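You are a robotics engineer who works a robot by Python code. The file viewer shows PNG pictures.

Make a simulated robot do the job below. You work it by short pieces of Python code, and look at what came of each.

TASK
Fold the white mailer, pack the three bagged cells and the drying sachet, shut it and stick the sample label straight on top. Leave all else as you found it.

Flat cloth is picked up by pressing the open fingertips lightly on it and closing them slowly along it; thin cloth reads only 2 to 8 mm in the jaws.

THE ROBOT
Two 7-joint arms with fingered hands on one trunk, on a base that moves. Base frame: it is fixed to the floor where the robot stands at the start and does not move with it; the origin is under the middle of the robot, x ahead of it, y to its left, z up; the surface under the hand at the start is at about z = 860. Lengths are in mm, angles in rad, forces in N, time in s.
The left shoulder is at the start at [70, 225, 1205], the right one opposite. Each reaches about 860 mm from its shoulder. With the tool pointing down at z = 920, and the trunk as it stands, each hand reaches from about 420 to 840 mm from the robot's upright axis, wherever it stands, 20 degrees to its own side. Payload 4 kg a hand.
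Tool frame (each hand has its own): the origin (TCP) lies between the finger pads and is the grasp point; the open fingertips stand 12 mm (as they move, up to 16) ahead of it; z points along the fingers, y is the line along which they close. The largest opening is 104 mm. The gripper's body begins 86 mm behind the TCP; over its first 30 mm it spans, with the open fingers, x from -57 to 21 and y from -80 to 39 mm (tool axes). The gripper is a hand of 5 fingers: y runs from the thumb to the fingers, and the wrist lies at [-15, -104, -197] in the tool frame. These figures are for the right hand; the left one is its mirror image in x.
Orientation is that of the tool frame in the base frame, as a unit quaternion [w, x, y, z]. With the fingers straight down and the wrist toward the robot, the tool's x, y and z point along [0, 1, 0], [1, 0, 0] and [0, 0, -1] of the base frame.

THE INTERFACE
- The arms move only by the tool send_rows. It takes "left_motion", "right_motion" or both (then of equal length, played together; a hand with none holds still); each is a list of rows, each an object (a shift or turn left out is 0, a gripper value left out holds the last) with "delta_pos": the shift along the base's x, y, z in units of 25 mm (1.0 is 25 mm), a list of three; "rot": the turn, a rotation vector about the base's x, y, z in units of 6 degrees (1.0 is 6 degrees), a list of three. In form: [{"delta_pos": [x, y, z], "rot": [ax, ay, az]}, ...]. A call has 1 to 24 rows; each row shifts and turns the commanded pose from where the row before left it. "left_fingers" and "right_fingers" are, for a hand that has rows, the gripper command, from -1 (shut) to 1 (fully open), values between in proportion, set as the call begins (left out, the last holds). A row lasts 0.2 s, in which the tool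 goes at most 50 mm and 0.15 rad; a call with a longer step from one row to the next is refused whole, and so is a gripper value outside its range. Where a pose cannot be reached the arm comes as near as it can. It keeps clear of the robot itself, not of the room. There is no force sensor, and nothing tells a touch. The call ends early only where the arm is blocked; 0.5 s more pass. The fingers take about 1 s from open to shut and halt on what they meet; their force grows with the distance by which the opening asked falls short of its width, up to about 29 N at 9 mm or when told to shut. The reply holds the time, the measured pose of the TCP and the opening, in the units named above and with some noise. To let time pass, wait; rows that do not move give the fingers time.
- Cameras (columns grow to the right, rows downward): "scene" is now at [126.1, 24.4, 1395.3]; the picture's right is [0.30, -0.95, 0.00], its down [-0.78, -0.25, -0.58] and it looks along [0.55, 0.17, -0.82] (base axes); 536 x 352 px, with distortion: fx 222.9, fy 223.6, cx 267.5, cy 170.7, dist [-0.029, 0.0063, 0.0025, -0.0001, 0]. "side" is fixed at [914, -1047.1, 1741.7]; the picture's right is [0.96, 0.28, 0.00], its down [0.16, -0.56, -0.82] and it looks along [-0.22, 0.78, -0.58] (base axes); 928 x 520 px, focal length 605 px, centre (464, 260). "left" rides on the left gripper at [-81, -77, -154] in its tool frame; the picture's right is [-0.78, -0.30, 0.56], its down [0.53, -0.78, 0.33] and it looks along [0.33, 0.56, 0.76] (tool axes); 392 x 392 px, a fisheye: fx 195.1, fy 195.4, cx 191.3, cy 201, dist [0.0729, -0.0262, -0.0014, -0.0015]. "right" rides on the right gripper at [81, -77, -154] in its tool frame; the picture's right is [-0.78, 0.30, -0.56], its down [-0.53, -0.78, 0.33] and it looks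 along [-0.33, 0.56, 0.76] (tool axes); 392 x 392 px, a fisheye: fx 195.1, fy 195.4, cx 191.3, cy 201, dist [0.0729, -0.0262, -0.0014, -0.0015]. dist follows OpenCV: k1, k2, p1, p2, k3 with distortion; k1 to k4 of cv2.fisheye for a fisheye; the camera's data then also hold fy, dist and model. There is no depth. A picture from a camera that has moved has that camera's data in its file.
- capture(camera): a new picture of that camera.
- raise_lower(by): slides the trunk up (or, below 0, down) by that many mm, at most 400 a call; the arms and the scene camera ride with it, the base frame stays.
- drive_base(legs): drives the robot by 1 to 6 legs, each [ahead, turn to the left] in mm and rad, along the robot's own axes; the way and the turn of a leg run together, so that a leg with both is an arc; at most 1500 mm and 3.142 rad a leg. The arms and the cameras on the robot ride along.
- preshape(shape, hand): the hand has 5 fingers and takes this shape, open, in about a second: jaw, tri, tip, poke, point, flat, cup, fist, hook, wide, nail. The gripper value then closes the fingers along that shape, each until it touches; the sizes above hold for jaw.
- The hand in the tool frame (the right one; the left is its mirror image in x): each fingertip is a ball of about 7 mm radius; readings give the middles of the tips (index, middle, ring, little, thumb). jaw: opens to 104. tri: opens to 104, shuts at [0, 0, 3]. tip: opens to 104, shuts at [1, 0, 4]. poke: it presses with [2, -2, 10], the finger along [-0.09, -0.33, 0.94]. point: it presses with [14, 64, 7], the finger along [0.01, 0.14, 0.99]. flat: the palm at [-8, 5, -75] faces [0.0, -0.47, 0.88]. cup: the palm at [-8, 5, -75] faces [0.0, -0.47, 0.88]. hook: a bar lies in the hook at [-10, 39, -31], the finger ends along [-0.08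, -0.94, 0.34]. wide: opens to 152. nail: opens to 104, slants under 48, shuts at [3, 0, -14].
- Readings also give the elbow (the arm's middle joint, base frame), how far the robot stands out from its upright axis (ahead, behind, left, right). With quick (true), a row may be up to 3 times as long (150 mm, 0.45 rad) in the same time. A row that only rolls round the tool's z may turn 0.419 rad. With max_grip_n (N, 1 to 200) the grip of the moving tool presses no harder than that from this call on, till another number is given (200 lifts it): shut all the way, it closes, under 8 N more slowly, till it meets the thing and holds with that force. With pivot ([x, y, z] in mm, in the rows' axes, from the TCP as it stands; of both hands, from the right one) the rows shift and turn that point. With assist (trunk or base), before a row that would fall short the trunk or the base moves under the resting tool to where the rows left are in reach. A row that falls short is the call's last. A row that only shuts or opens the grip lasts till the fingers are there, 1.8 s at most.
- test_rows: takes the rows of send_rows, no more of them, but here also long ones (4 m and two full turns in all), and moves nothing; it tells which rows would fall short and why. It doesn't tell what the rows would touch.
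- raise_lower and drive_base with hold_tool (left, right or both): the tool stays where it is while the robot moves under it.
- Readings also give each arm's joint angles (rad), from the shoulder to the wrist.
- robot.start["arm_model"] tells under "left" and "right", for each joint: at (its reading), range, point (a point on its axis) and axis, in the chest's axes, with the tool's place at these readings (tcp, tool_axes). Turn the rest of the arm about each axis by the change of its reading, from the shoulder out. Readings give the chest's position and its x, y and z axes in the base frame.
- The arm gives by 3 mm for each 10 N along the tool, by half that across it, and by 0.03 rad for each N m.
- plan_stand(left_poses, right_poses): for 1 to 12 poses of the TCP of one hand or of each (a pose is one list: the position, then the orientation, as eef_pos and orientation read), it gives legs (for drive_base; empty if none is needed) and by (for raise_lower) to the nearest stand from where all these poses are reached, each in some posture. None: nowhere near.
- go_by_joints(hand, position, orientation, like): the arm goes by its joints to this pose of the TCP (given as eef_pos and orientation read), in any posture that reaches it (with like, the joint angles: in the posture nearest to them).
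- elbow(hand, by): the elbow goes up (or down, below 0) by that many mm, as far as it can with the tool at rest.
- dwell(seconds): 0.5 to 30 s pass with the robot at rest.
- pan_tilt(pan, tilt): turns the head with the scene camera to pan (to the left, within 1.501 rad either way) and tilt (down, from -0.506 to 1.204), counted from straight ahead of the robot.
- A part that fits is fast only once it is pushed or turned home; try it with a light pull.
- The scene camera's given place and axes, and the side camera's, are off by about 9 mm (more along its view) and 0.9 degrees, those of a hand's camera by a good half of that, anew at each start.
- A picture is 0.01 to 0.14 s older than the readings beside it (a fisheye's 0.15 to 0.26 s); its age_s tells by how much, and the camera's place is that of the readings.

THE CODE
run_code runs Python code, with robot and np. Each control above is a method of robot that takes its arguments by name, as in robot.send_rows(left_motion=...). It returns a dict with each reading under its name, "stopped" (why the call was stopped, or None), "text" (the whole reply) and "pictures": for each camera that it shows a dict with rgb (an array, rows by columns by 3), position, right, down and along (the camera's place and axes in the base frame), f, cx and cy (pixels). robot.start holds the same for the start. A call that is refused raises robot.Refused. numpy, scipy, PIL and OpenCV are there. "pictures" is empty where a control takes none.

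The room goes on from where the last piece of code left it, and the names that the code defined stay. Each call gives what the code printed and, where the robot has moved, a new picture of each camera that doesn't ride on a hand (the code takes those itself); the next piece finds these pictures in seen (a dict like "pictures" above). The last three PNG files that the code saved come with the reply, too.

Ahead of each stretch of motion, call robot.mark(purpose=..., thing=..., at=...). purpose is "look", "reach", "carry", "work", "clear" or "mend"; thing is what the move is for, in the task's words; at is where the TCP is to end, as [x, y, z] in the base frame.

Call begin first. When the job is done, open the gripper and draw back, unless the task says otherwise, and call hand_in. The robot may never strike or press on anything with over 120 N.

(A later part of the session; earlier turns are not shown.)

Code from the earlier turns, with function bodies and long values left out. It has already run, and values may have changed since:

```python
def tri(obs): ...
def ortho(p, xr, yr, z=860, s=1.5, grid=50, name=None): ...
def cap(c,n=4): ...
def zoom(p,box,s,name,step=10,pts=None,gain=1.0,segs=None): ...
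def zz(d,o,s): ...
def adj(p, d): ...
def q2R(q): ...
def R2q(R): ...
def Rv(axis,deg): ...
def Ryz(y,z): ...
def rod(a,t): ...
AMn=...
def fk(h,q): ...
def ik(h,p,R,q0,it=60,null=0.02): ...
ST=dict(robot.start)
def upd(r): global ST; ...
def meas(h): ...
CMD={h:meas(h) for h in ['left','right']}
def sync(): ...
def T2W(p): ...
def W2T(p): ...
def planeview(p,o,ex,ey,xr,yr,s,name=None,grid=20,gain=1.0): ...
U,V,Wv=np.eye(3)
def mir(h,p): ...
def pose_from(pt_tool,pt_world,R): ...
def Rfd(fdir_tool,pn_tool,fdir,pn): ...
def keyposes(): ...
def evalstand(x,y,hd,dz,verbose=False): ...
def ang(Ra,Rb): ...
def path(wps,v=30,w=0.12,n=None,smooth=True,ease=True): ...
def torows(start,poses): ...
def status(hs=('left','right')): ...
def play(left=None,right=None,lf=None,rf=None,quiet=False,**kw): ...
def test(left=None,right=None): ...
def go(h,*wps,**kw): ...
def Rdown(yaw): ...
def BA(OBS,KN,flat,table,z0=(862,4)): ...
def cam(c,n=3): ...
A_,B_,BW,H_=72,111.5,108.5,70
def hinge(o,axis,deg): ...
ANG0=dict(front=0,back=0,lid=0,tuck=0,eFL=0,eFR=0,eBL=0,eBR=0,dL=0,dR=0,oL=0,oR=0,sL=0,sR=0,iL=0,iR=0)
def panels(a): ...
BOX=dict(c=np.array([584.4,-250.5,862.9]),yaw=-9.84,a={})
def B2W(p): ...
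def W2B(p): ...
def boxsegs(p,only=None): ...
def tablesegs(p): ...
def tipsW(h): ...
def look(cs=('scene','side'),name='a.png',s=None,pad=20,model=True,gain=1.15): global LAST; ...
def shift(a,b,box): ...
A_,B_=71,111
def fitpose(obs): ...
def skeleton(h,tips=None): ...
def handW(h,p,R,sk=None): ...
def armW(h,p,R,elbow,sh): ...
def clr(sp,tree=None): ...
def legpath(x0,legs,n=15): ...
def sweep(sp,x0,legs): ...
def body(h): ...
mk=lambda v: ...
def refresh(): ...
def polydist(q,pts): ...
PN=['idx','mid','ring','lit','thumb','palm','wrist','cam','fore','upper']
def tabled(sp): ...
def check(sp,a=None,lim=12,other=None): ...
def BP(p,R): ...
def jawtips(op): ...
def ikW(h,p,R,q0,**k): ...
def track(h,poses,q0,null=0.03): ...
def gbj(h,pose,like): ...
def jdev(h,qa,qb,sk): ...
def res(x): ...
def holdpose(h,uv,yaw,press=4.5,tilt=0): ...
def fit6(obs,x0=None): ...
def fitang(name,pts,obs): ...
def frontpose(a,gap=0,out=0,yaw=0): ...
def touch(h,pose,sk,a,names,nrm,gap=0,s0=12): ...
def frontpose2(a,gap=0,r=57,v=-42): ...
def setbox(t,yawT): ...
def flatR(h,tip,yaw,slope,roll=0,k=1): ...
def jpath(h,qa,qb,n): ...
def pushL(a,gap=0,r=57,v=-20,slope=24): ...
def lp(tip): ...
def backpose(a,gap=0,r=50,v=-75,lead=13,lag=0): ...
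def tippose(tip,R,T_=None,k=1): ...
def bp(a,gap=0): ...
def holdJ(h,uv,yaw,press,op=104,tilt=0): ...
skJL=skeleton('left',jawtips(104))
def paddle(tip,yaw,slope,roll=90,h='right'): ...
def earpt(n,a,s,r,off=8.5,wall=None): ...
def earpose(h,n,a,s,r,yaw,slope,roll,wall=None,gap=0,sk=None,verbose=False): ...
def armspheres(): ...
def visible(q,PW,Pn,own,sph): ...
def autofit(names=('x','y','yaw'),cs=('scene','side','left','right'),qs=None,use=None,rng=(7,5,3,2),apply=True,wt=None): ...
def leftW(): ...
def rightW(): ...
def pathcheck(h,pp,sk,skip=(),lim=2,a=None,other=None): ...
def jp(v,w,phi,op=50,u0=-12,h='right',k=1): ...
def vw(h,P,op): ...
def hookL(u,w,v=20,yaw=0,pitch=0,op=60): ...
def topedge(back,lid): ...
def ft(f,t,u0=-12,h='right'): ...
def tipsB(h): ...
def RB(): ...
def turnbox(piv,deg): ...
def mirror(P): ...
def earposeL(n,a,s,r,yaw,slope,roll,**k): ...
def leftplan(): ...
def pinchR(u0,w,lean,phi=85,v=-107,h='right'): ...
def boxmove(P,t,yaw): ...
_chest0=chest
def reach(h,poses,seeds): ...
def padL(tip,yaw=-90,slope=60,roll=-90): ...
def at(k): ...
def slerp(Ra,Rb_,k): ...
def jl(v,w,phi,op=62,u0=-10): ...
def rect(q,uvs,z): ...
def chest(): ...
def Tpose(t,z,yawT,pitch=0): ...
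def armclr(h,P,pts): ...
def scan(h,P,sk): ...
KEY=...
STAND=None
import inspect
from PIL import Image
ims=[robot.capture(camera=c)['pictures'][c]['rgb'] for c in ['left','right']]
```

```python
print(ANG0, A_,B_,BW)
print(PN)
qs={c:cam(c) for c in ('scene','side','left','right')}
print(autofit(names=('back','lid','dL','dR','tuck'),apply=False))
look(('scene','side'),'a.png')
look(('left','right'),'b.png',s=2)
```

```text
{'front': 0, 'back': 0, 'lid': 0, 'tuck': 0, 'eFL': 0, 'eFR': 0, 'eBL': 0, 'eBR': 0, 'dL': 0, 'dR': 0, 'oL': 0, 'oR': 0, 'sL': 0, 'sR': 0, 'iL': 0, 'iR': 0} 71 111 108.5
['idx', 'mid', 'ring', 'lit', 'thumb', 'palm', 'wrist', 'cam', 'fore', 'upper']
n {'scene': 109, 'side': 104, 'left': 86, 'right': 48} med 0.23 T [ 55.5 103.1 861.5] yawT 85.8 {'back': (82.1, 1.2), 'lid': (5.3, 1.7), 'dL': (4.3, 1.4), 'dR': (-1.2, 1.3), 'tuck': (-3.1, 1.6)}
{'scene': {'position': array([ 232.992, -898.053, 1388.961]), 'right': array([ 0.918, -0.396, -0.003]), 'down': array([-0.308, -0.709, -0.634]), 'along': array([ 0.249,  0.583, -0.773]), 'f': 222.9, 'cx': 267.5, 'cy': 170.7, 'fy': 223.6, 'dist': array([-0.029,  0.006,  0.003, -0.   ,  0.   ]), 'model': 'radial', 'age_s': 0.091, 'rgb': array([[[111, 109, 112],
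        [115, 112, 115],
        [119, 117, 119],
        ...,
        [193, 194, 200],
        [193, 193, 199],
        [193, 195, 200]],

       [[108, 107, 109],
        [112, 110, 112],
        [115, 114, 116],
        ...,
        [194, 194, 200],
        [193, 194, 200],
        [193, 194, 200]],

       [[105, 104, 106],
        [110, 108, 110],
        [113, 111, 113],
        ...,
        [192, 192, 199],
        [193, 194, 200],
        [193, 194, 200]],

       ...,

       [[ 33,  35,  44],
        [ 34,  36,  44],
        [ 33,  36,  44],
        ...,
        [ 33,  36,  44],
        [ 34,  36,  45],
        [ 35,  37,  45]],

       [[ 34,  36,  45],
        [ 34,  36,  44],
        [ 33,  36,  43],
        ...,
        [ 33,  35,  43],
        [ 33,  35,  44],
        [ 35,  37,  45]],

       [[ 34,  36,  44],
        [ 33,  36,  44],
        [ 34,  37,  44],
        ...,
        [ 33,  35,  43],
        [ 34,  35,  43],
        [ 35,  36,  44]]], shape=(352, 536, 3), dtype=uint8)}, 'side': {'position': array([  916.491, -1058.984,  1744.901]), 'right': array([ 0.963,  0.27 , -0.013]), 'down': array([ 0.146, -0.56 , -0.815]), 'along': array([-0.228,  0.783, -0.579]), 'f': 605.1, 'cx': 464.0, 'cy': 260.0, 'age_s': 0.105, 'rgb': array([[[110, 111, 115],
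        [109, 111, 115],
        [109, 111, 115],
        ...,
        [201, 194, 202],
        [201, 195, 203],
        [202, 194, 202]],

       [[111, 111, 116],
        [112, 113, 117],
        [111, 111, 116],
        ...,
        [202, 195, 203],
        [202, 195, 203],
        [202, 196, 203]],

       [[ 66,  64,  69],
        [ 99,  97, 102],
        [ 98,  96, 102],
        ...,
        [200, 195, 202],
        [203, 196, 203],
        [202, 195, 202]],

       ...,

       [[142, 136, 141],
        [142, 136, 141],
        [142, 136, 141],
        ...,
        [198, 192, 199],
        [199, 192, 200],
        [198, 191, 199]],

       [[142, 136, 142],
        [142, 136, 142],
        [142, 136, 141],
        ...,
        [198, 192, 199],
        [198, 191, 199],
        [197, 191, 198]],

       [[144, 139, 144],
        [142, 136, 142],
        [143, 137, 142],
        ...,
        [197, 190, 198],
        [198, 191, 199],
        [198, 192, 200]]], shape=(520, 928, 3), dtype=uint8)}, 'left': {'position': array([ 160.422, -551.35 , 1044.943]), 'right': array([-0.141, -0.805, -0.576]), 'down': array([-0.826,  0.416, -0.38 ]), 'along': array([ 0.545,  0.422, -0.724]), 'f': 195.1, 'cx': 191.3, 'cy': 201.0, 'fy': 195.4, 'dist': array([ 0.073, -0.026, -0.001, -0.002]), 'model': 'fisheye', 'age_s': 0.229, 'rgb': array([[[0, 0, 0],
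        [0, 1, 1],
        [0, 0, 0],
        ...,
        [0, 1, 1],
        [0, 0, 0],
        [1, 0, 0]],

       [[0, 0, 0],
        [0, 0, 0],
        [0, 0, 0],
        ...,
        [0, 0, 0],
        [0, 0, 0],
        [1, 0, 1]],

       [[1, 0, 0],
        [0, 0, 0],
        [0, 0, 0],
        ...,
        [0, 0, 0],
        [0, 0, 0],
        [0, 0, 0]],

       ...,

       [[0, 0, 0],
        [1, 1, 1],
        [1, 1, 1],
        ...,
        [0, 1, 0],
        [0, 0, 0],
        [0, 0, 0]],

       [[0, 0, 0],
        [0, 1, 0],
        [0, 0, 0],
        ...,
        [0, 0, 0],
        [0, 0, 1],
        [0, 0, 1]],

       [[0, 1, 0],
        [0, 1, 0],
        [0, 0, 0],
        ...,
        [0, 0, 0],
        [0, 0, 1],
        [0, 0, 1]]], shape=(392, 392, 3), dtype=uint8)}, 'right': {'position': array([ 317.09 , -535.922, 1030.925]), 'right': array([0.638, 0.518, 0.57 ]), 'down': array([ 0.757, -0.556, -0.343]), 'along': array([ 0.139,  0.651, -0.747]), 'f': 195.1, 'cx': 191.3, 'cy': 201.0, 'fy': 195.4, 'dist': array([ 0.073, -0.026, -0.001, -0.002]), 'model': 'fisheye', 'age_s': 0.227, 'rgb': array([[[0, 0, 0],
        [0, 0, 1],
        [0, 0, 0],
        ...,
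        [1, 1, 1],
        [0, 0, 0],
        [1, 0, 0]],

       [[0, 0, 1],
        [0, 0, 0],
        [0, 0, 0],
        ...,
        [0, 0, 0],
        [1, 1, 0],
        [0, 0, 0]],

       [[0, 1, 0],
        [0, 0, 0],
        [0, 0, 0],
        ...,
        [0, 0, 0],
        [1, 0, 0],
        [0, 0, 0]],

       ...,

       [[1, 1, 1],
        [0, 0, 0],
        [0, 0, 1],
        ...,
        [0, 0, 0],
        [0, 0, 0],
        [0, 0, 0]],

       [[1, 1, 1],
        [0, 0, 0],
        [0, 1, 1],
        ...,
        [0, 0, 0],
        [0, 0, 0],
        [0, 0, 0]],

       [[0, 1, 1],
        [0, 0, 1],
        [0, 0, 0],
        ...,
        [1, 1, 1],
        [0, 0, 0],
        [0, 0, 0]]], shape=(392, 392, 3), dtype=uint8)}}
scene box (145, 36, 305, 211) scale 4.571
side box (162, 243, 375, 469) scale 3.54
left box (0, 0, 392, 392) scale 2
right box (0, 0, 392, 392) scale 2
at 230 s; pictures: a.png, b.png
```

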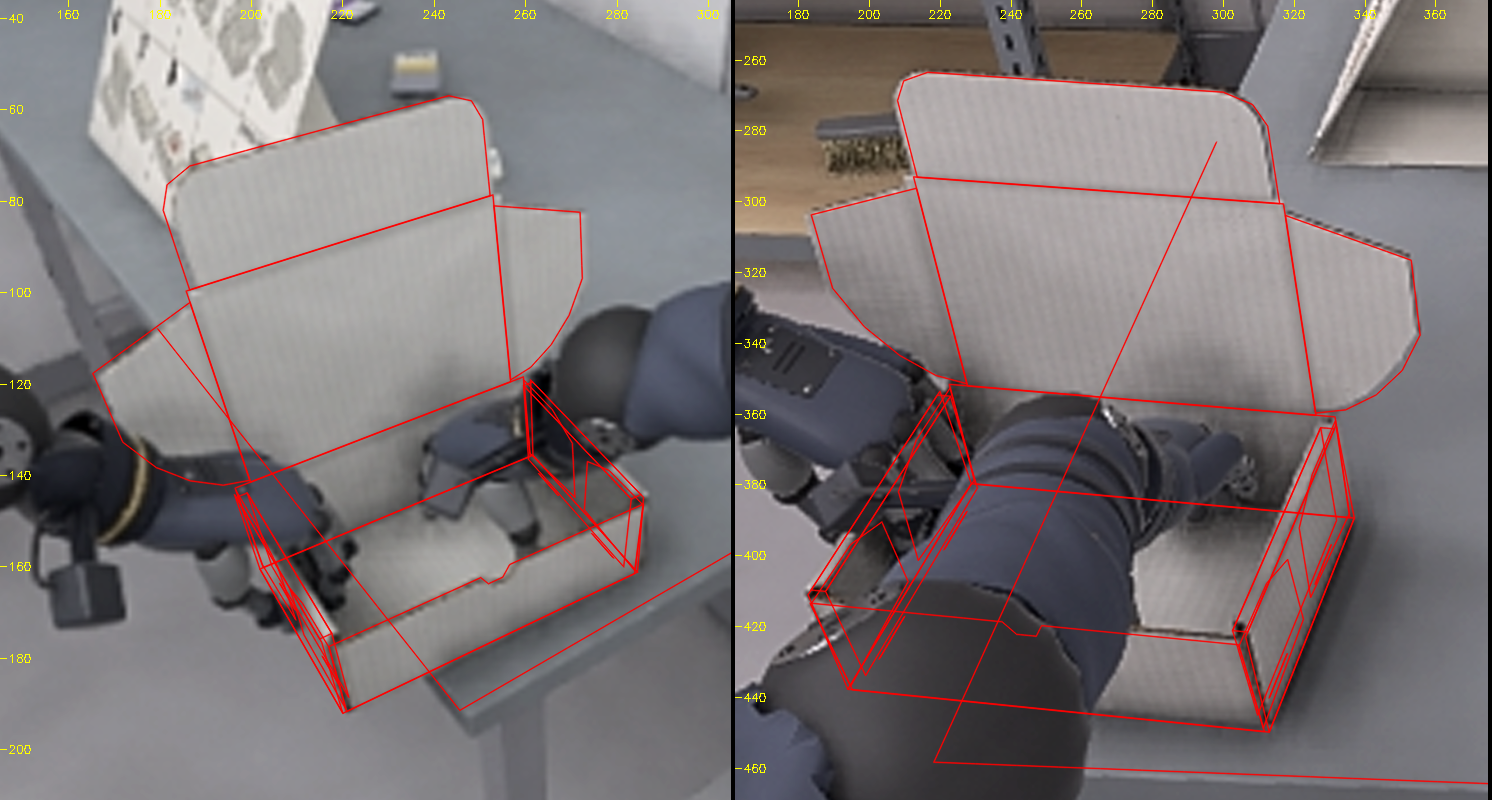

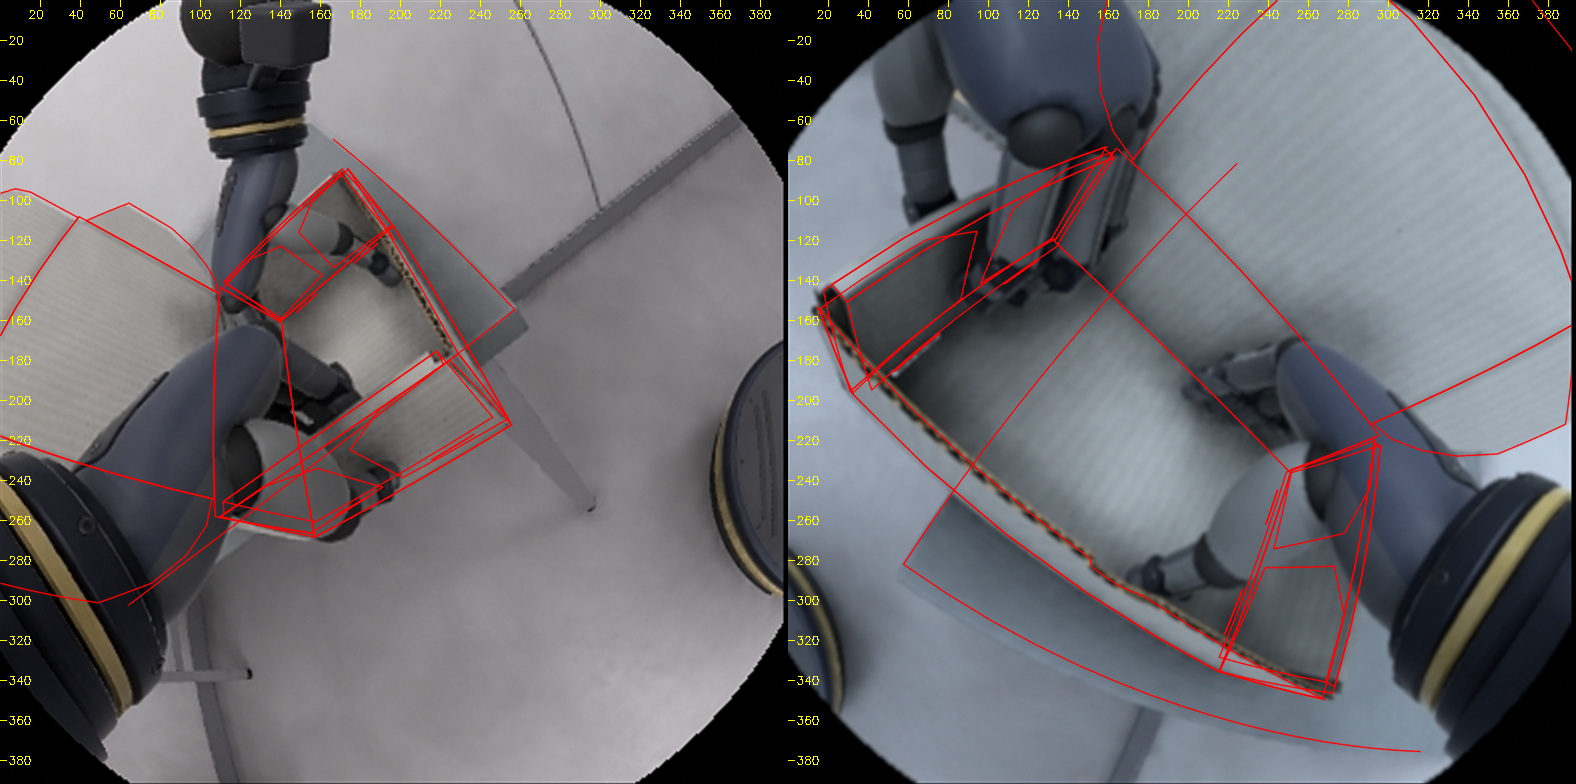

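```python
def lidM(a=None):
    a={**ANG0,**BOX['a'],**(a or {})}
    return hinge([A_,0,0],-V,a['back'])@hinge([142.5,0,0],-V,a['lid'])
def flapR(h,t,psi,a=None):
    s=1 if h=='left' else -1; M=lidM(a)[:3,:3]
    z0=np.array([-np.sin(np.radians(t)),-s*np.cos(np.radians(t)),0]); y0=np.array([0,0,-1.])
    c,sn=np.cos(np.radians(psi)),np.sin(np.radians(psi))
    return RB()@M@Ryz(c*y0-sn*z0,c*z0+sn*y0)
def flappt(h,th,d,r,off=9,a=None):
    s=1 if h=='left' else -1; q=np.radians(th)
    p=np.array([142.5+r,s*98,0])+d*np.array([0,s*np.cos(q),np.sin(q)])+off*np.array([0,s*np.sin(q),-np.cos(q)])
    return B2W((lidM(a)@np.r_[p,1])[:3])
def tipat(h,pt,R,op,i=4):
    t=jawtips(op)[i]*([1,1,1] if h=='right' else [-1,1,1]); return pt-R@t,R
def flappose(h,th,r=66,t=30,psi=0,op=72,off=9,d0=54,a=None):
    return tipat(h,flappt(h,th,d0-7.5*np.radians(max(th,0)),r,off,a),flapR(h,t,psi,a),op)
qL=np.array(ST['left_joint angles']); qR=np.array(ST['right_joint angles'])
print(AMn['left']['rng'].round(2).T)
sk72=skeleton('left',jawtips(72)); oth=body('right')
for t in (15,30,45,60):
  for psi in (0,12,24):
    pp=[flappose('left',th,t=t,psi=psi) for th in (0,30,60,90,125)]
    tr=track('left',path([CMD['left'],pp[0]],v=20,w=0.08)+pp,qL)[-5:]
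    print(t,psi,[ (round(x[1]+300*x[2],1),round(x[4],2)) for x in tr], tr[0][0].round(2),tr[-1][0].round(2))
    print('    ',[check(handW('left',*P,sk72),{'dL':th},lim=5,other=oth) for P,th in zip(pp,(0,30,60,90,125))])
```

```text
[[-1.15 -0.4  -2.57  0.03 -2.86 -2.01 -3.  ]
 [ 2.97  2.57  2.57  2.51  2.86  2.01  3.  ]]
15 0 [(np.float64(0.0), np.float64(0.78)), (np.float64(0.0), np.float64(0.68)), (np.float64(0.0), np.float64(0.62)), (np.float64(0.0), np.float64(0.62)), (np.float64(0.0), np.float64(0.67))] [ 0.23  0.5   0.08  1.73  1.01 -0.75  1.01] [ 0.25  0.35 -0.01  1.84  0.71 -0.79  1.18]
     [['dL:thumb 0.0'], ['dL:thumb 0.0'], ['dL:thumb 0.0'], ['dL:thumb -0.0'], ['dL:thumb 0.0']]
15 12 [(np.float64(0.0), np.float64(0.64)), (np.float64(0.0), np.float64(0.55)), (np.float64(0.0), np.float64(0.5)), (np.float64(0.0), np.float64(0.5)), (np.float64(0.0), np.float64(0.49))] [ 0.18  0.27  0.21  1.88  0.62 -0.81  1.1 ] [ 0.19  0.09  0.1   1.96  0.35 -0.84  1.2 ]
     [['dL:thumb -0.5'], ['dL:thumb 0.0'], ['dL:thumb 0.0'], ['dL:thumb -0.0'], ['dL:thumb 0.0']]
15 24 [(np.float64(0.0), np.float64(0.41)), (np.float64(0.0), np.float64(0.37)), (np.float64(0.0), np.float64(0.31)), (np.float64(0.0), np.float64(0.27)), (np.float64(0.0), np.float64(0.24))] [ 0.17  0.01  0.29  1.98  0.29 -0.8   1.09] [ 0.15 -0.16  0.15  2.03  0.02 -0.79  1.18]
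     [['dL:thumb -3.0'], ['dL:thumb 0.0'], ['dL:thumb 0.0'], ['dL:thumb -0.0'], ['dL:thumb 0.0']]
30 0 [(np.float64(0.0), np.float64(0.74)), (np.float64(0.0), np.float64(0.64)), (np.float64(0.0), np.float64(0.59)), (np.float64(0.0), np.float64(0.58)), (np.float64(0.0), np.float64(0.64))] [ 0.34  0.57  0.01  1.77  0.83 -1.    1.1 ] [ 0.38  0.44 -0.12  1.87  0.59 -1.05  1.27]
     [['dL:thumb 0.0'], ['dL:thumb 0.0'], ['dL:thumb 0.0'], ['dL:thumb -0.0'], ['dL:thumb -0.0']]
30 12 [(np.float64(0.0), np.float64(0.6)), (np.float64(0.0), np.float64(0.51)), (np.float64(0.0), np.float64(0.46)), (np.float64(0.0), np.float64(0.47)), (np.float64(0.0), np.float64(0.52))] [ 0.27  0.38  0.11  1.92  0.47 -1.03  1.16] [ 0.3   0.23 -0.03  1.99  0.23 -1.09  1.27]
     [['dL:thumb -0.9'], ['dL:thumb 0.0'], ['dL:thumb 0.0'], ['dL:thumb -0.0'], ['dL:thumb 0.0']]
30 24 [(np.float64(0.0), np.float64(0.5)), (np.float64(0.0), np.float64(0.42)), (np.float64(0.0), np.float64(0.38)), (np.float64(0.0), np.float64(0.4)), (np.float64(0.0), np.float64(0.4))] [ 0.23  0.14  0.18  2.01  0.14 -1.01  1.13] [ 0.23 -0.01  0.01  2.06 -0.12 -1.04  1.22]
     [['dL:thumb -3.6'], ['dL:thumb 0.0'], ['dL:thumb 0.0'], ['dL:thumb -0.0'], ['dL:thumb -0.0']]
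45 0 [(np.float64(0.0), np.float64(0.74)), (np.float64(0.0), np.float64(0.64)), (np.float64(0.0), np.float64(0.59)), (np.float64(0.0), np.float64(0.6)), (np.float64(0.0), np.float64(0.66))] [ 0.49  0.63 -0.13  1.77  0.72 -1.23  1.14] [ 0.55  0.51 -0.27  1.85  0.54 -1.3   1.3 ]
     [['dL:thumb 0.0'], ['dL:thumb 0.0'], ['dL:thumb 0.0'], ['dL:thumb -0.0'], ['dL:thumb 0.0']]
45 12 [(np.float64(0.0), np.float64(0.6)), (np.float64(0.0), np.float64(0.51)), (np.float64(0.0), np.float64(0.47)), (np.float64(0.0), np.float64(0.48)), (np.float64(0.0), np.float64(0.54))] [ 0.4   0.48 -0.04  1.92  0.39 -1.25  1.17] [ 0.45  0.36 -0.2   1.97  0.19 -1.34  1.29]
     [['dL:thumb -1.1'], ['dL:thumb 0.0'], ['dL:thumb 0.0'], ['dL:thumb -0.0'], ['dL:thumb 0.0']]
45 24 [(np.float64(0.0), np.float64(0.5)), (np.float64(0.0), np.float64(0.42)), (np.float64(0.0), np.float64(0.38)), (np.float64(0.0), np.float64(0.4)), (np.float64(0.0), np.float64(0.47))] [ 0.32  0.28  0.02  2.02  0.05 -1.22  1.13] [ 0.36  0.15 -0.15  2.04 -0.17 -1.29  1.22]
     [['dL:thumb -4.4'], ['dL:thumb 0.0'], ['dL:thumb 0.0'], ['dL:thumb -0.0'], ['dL:thumb 0.0']]
60 0 [(np.float64(0.0), np.float64(0.56)), (np.float64(0.0), np.float64(0.52)), (np.float64(0.0), np.float64(0.48)), (np.float64(0.0), np.float64(0.47)), (np.float64(0.0), np.float64(0.48))] [ 0.67  0.64 -0.3   1.73  0.63 -1.45  1.12] [ 0.74  0.53 -0.44  1.79  0.51 -1.53  1.27]
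     [['dL:thumb 0.0'], ['dL:thumb 0.0'], ['dL:thumb 0.0'], ['dL:thumb -0.0'], ['dL:thumb 0.0']]
60 12 [(np.float64(0.0), np.float64(0.56)), (np.float64(0.0), np.float64(0.5)), (np.float64(0.0), np.float64(0.46)), (np.float64(0.0), np.float64(0.44)), (np.float64(0.0), np.float64(0.45))] [ 0.56  0.55 -0.22  1.88  0.33 -1.45  1.14] [ 0.63  0.42 -0.38  1.91  0.18 -1.55  1.26]
     [['dL:thumb -1.8'], ['dL:thumb 0.0'], ['dL:thumb 0.0'], ['dL:thumb -0.0'], ['dL:thumb 0.0']]
60 24 [(np.float64(0.0), np.float64(0.53)), (np.float64(0.0), np.float64(0.45)), (np.float64(0.0), np.float64(0.43)), (np.float64(0.0), np.float64(0.45)), (np.float64(0.0), np.float64(0.49))] [ 0.45  0.39 -0.15  1.98 -0.   -1.41  1.1 ] [ 0.51  0.25 -0.32  1.99 -0.19 -1.51  1.17]
     [['dL:thumb -6.9'], ['dL:thumb -1.3'], ['dL:thumb 0.0'], ['dL:thumb -0.0'], ['dL:thumb 0.0']]
at 230 s; pictures: none, as the robot has not moved
```

```python
p0,R0=CMD['left']; print(W2B(p0).round(1),(RB().T@R0).round(2))
up=(p0+RB()@[0,10,60],R0)
Pa=flappose('left',0,t=35,psi=5,off=19,d0=54+32)
Pb=flappose('left',0,t=35,psi=5,off=14)
mid=(B2W([15,190,125]),slerp(R0,Pa[1],0.45))
print(W2B(Pa[0]).round(),W2B(Pb[0]).round())
pp1=path([CMD['left'],(p0+[0,0,7],R0)],n=2)+path([(p0+[0,0,7],R0),up],v=25)
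pathcheck('left',pp1,sk72,lim=4,other=oth)
pp2=path([up,mid,(Pa[0]+RB()@[-15,12,0],slerp(R0,Pa[1],0.9)),Pa,Pb],v=28,w=0.12)
pathcheck('left',pp2,sk72,lim=5,other=oth); test(left=pp1+pp2);
```

```text
[-10.8 112.2  28.9] [[ 1.    0.    0.  ]
 [ 0.   -1.   -0.05]
 [ 0.    0.05 -1.  ]]
[145. 191. 137.] [140. 159. 138.]
pathcheck 6 []
pathcheck 18 [(9, ['dL:idx 3.4']), (17, ['dL:thumb 5.0'])]
every row is in reach
left fingertips at the last pose, as now bent (base frame): [[171.0, -302.0, 999.0], [162.0, -303.0, 987.0], [150.0, -305.0, 976.0], [132.0, -309.0, 971.0], [171.0, -320.0, 998.0]]
at 230 s; pictures: scene, side
```

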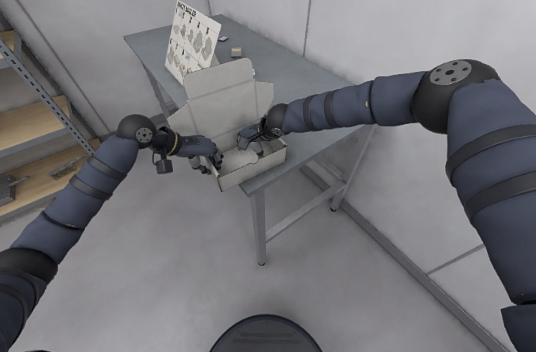

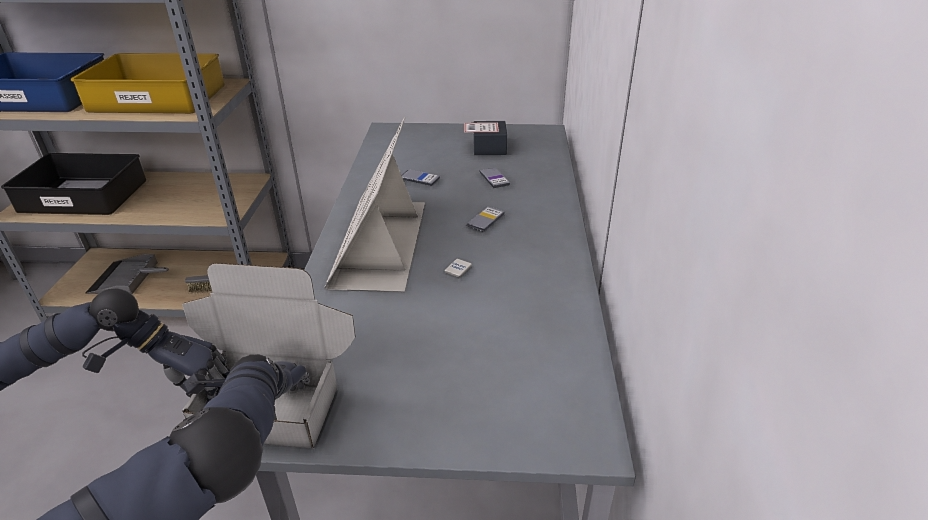

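```python
robot.mark(purpose='clear',thing='white mailer',at=[float(x) for x in up[0]])
pp1=path([CMD['left'],(p0+[0,0,6],R0)],n=3,ease=False)+path([(p0+[0,0,6],R0),up],v=25)
play(left=pp1,lf=2*72/104-1)
look(('scene','side'),'a.png',model=False)
q=cam('right'); zoom(q,(0,60,200,260),4,'b.png',gain=1.5)
q=cam('left'); zoom(q,(60,60,320,320),3.2,'c.png',gain=1.3);
```

```text
["left joints allow a turn about the tool's z of: [2.793, -1.571]"]
t 231.5 rows 7
left T [-67.2 102.6 950.2] err [-0.1  1.4 -0.2] rot [ 0.1 -0.3 -0.1] gap 71.4 elbowT [-443.   25. 1014.] q [ 0.66  0.69 -0.5   1.83  1.22 -1.38 -0.35]
scene box (145, 36, 305, 212) scale 4.545
side box (162, 243, 375, 469) scale 3.54
at 231 s; pictures: scene, side, a.png, b.png, c.png
```

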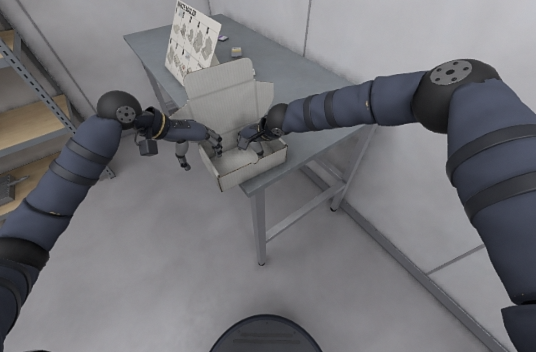

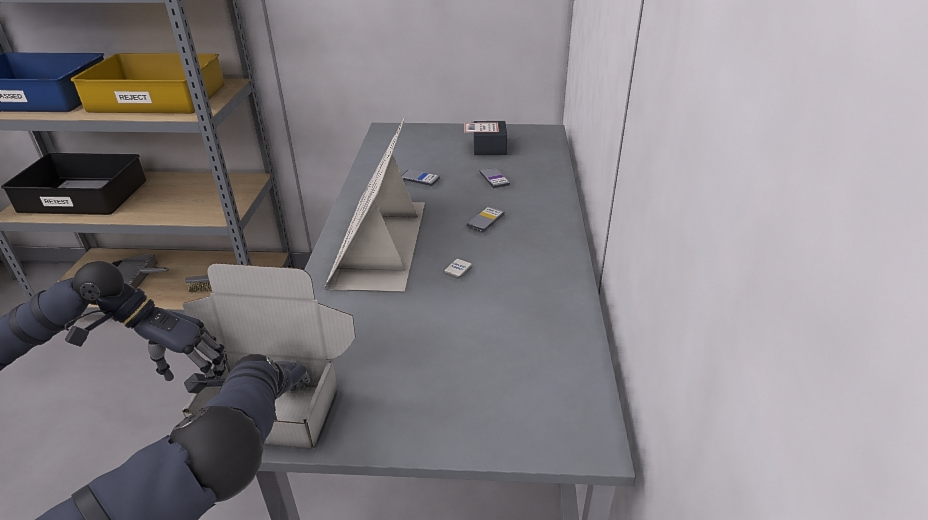

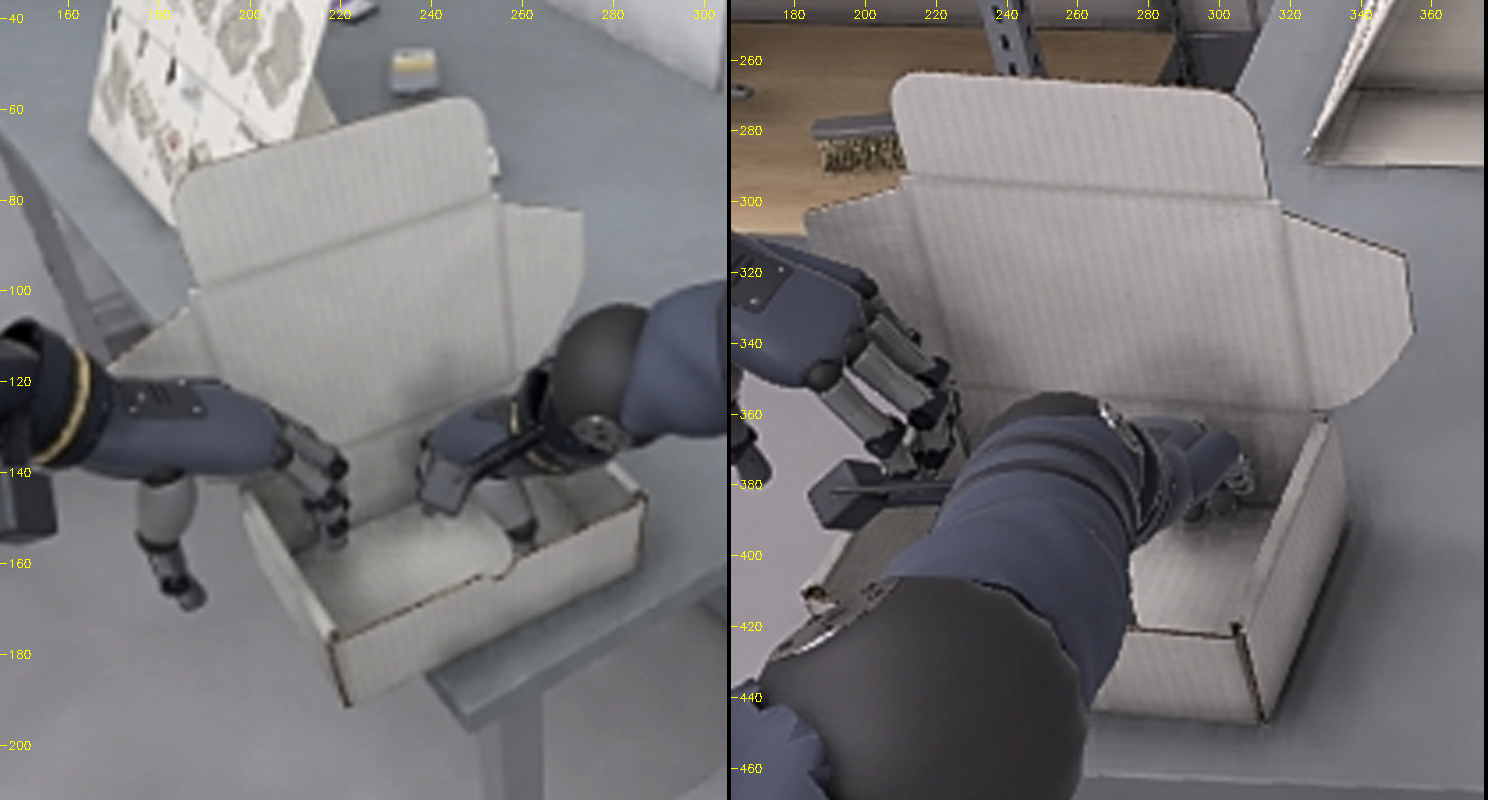

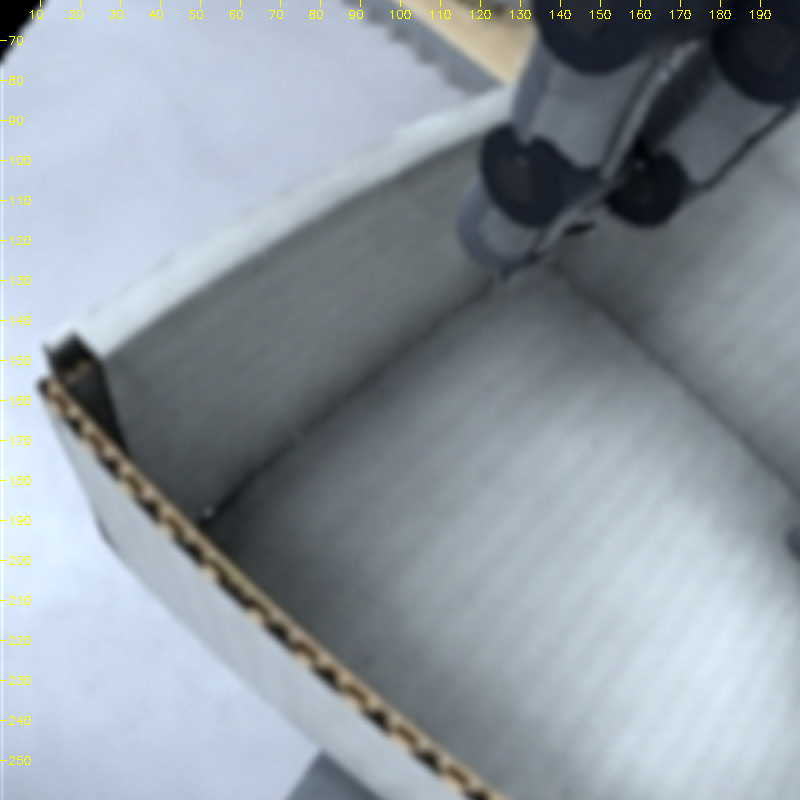

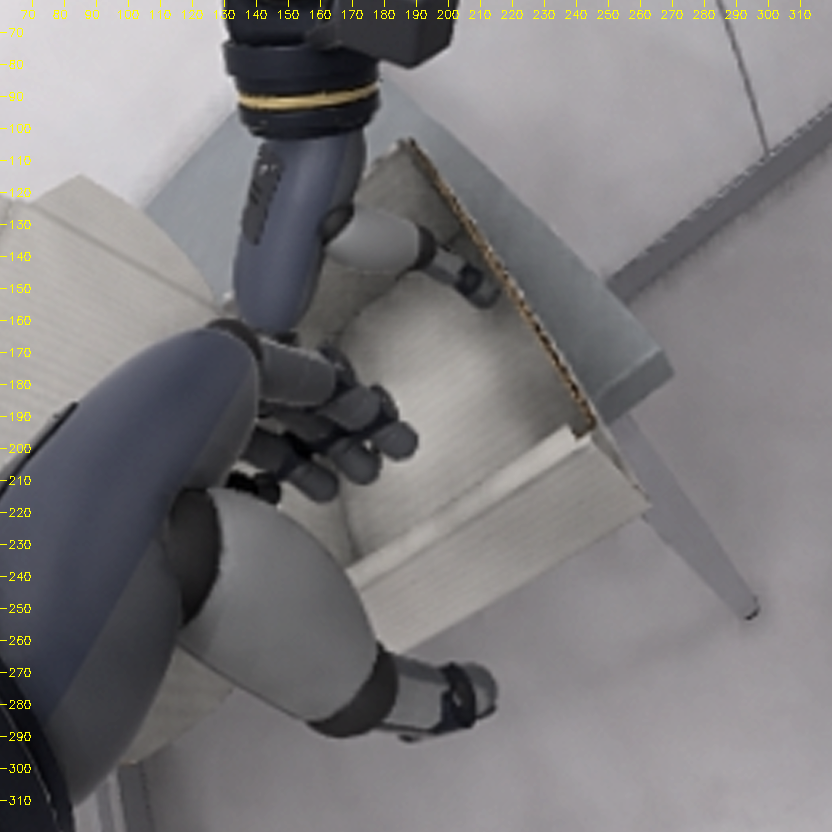

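```python
oth=body('right')
mid=(B2W([10,200,122]),slerp(R0,Pa[1],0.45))
pp2=path([CMD['left'],mid,(Pa[0]+RB()@[-22,16,0],slerp(R0,Pa[1],0.9)),Pa,Pb],v=30,w=0.135)
ok=pathcheck('left',pp2,sk72,lim=4.5,other=oth)
ths=[0,10,22,35,48,62,76,90,104,116,125]
sw=[flappose('left',th,t=35,psi=5) for th in ths]
for P,th in zip(sw,ths): print(th,W2B(P[0]).round(1),check(handW('left',*P,sk72),{'dL':th},lim=8,other=oth))
if ok:
    robot.mark(purpose='reach',thing='dust flap of the white mailer',at=[float(x) for x in Pb[0]])
    play(left=pp2)
    look(('scene','side'),'a.png'); look(('left','right'),'b.png',s=2)
```

```text
pathcheck 16 []
0 [134.6 159.4 137.9] ['dL:thumb 0.0']
10 [125.3 158.9 138.7] ['dL:thumb 0.0']
22 [114.9 156.2 139.6] ['dL:thumb 0.0']
35 [104.7 151.1 140.4] ['dL:thumb -0.0']
48 [ 96.3 144.1 141.1] ['dL:thumb 0.0']
62 [ 89.5 134.9 141.7] ['dL:thumb 0.0']
76 [ 85.2 124.8 142. ] ['dL:thumb 0.0']
90 [ 83.6 114.4 142.2] ['dL:thumb -0.0']
104 [ 84.4 104.4 142.1] ['dL:thumb 0.0']
116 [ 86.9  96.5 141.9] ['dL:thumb 0.0']
125 [ 89.8  91.2 141.6] ['dL:thumb 0.0']
["left joints allow a turn about the tool's z of: [0.698, -2.269]"]
t 235.2 rows 16
left T [-92.8 253.4 998.2] err [ 0.5 -0.6 -0.8] rot [-0.1 -0.4 -0. ] gap 71.5 elbowT [-445.  -44.  949.] q [ 0.36  0.53  0.    1.82  0.65 -1.07  1.15]
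scene box (145, 36, 305, 212) scale 4.545
side box (162, 243, 375, 469) scale 3.54
left box (0, 0, 392, 392) scale 2
right box (0, 0, 392, 392) scale 2
at 235 s; pictures: scene, side, a.png, b.png
```

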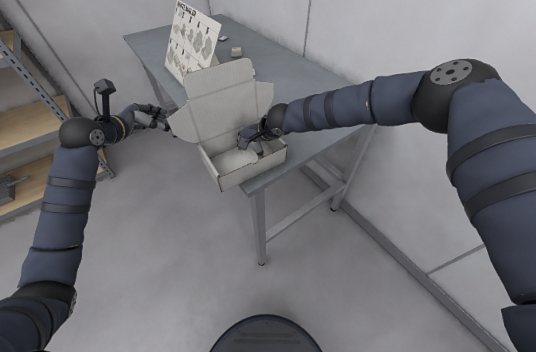

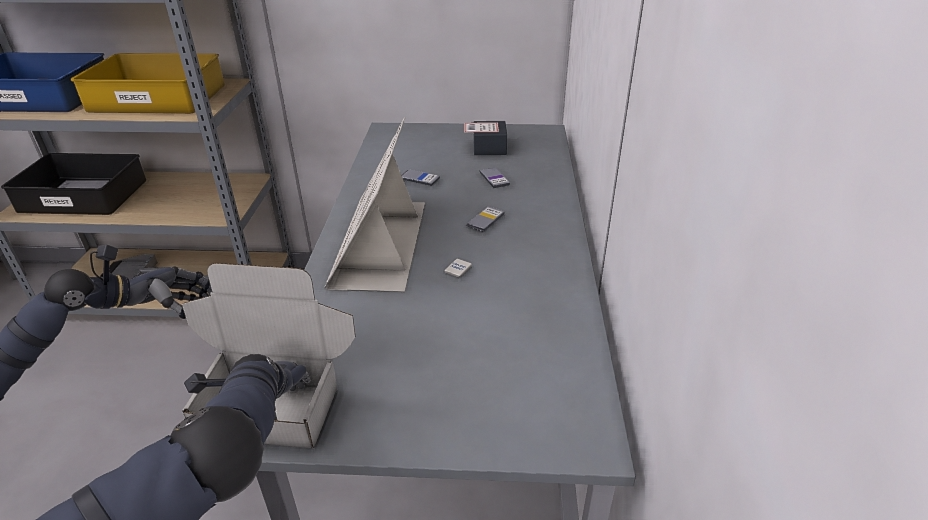

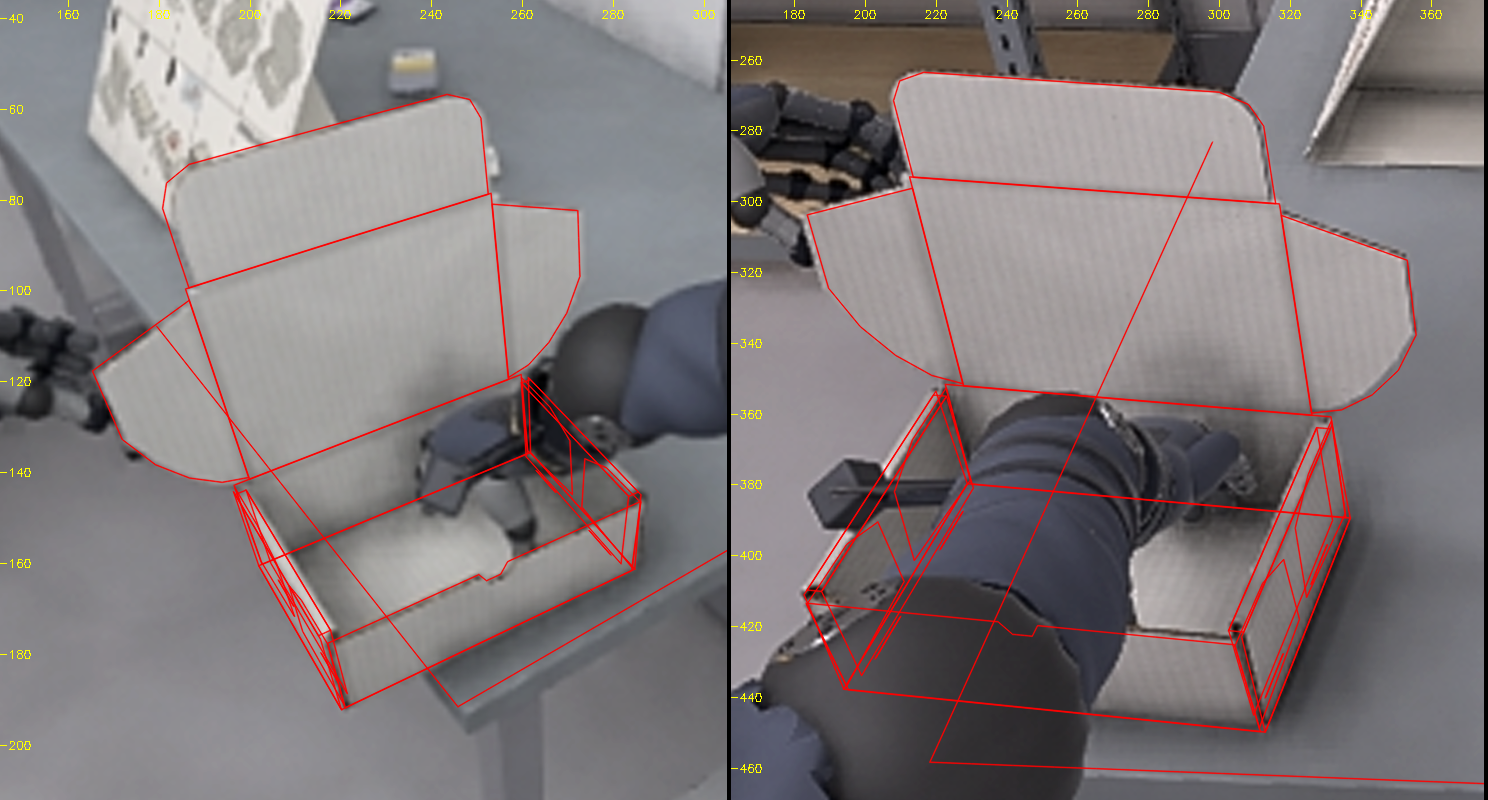

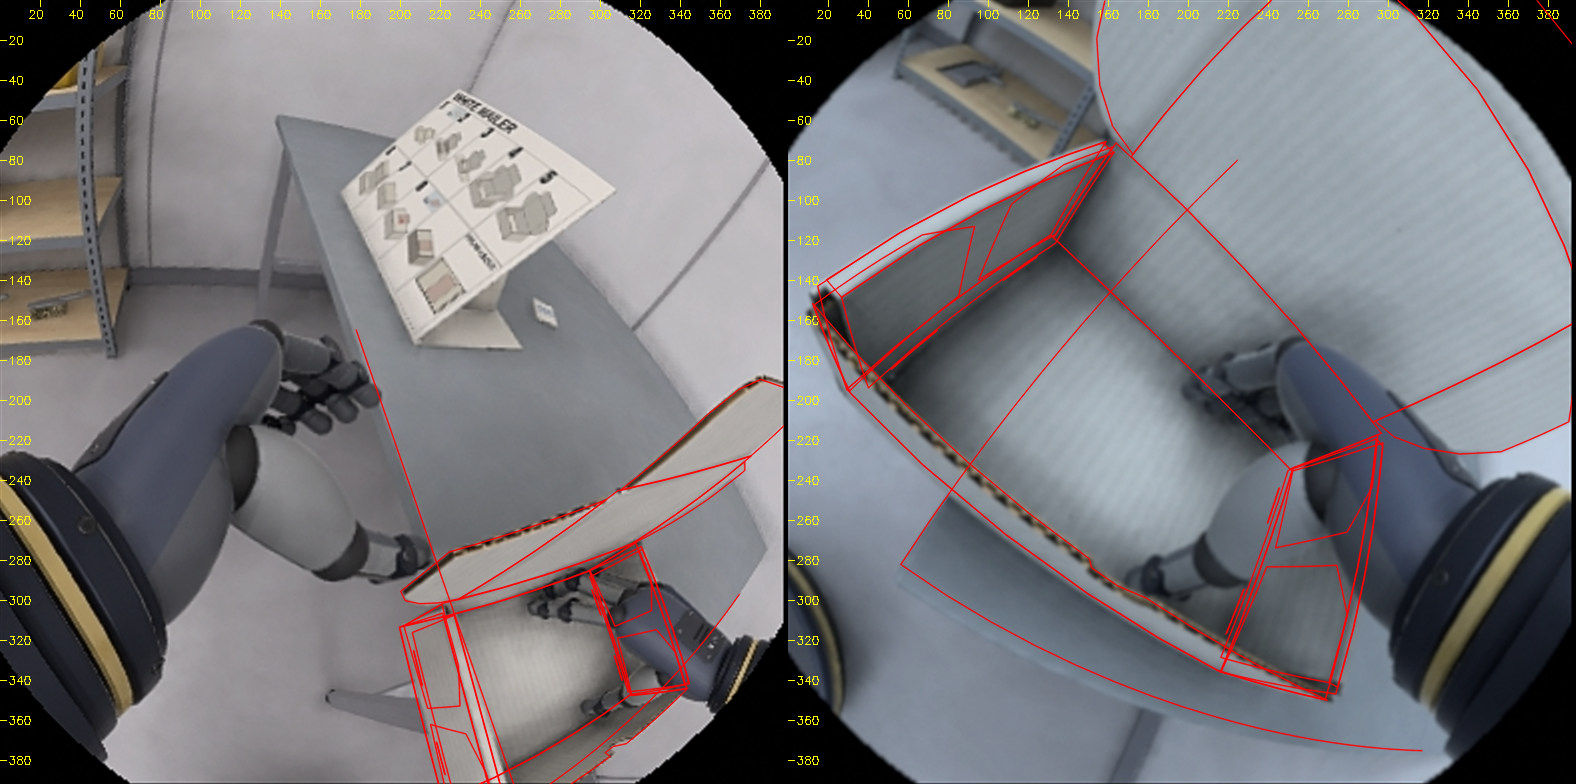

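```python
robot.mark(purpose='work',thing='dust flap of the white mailer',at=[float(x) for x in sw[-1][0]])
play(left=sw[:9])
look(('scene','side'),'a.png',model=False); look(('left','right'),'b.png',s=2,model=False)
```

```text
["left joints allow a turn about the tool's z of: [0.873, -1.92]"]
t 237.5 rows 9
left T [ -43.6  193.4 1003.3] err [-1.2 -1.5 -0.3] rot [ 0.1 -0.3 -0.3] gap 73.0 elbowT [-413.  -63.  928.] q [ 0.35  0.41 -0.1   1.97  0.44 -1.17  1.28]
scene box (145, 36, 305, 211) scale 4.571
side box (162, 243, 375, 469) scale 3.54
left box (0, 0, 392, 392) scale 2
right box (0, 0, 392, 392) scale 2
at 237 s; pictures: scene, side, a.png, b.png
```

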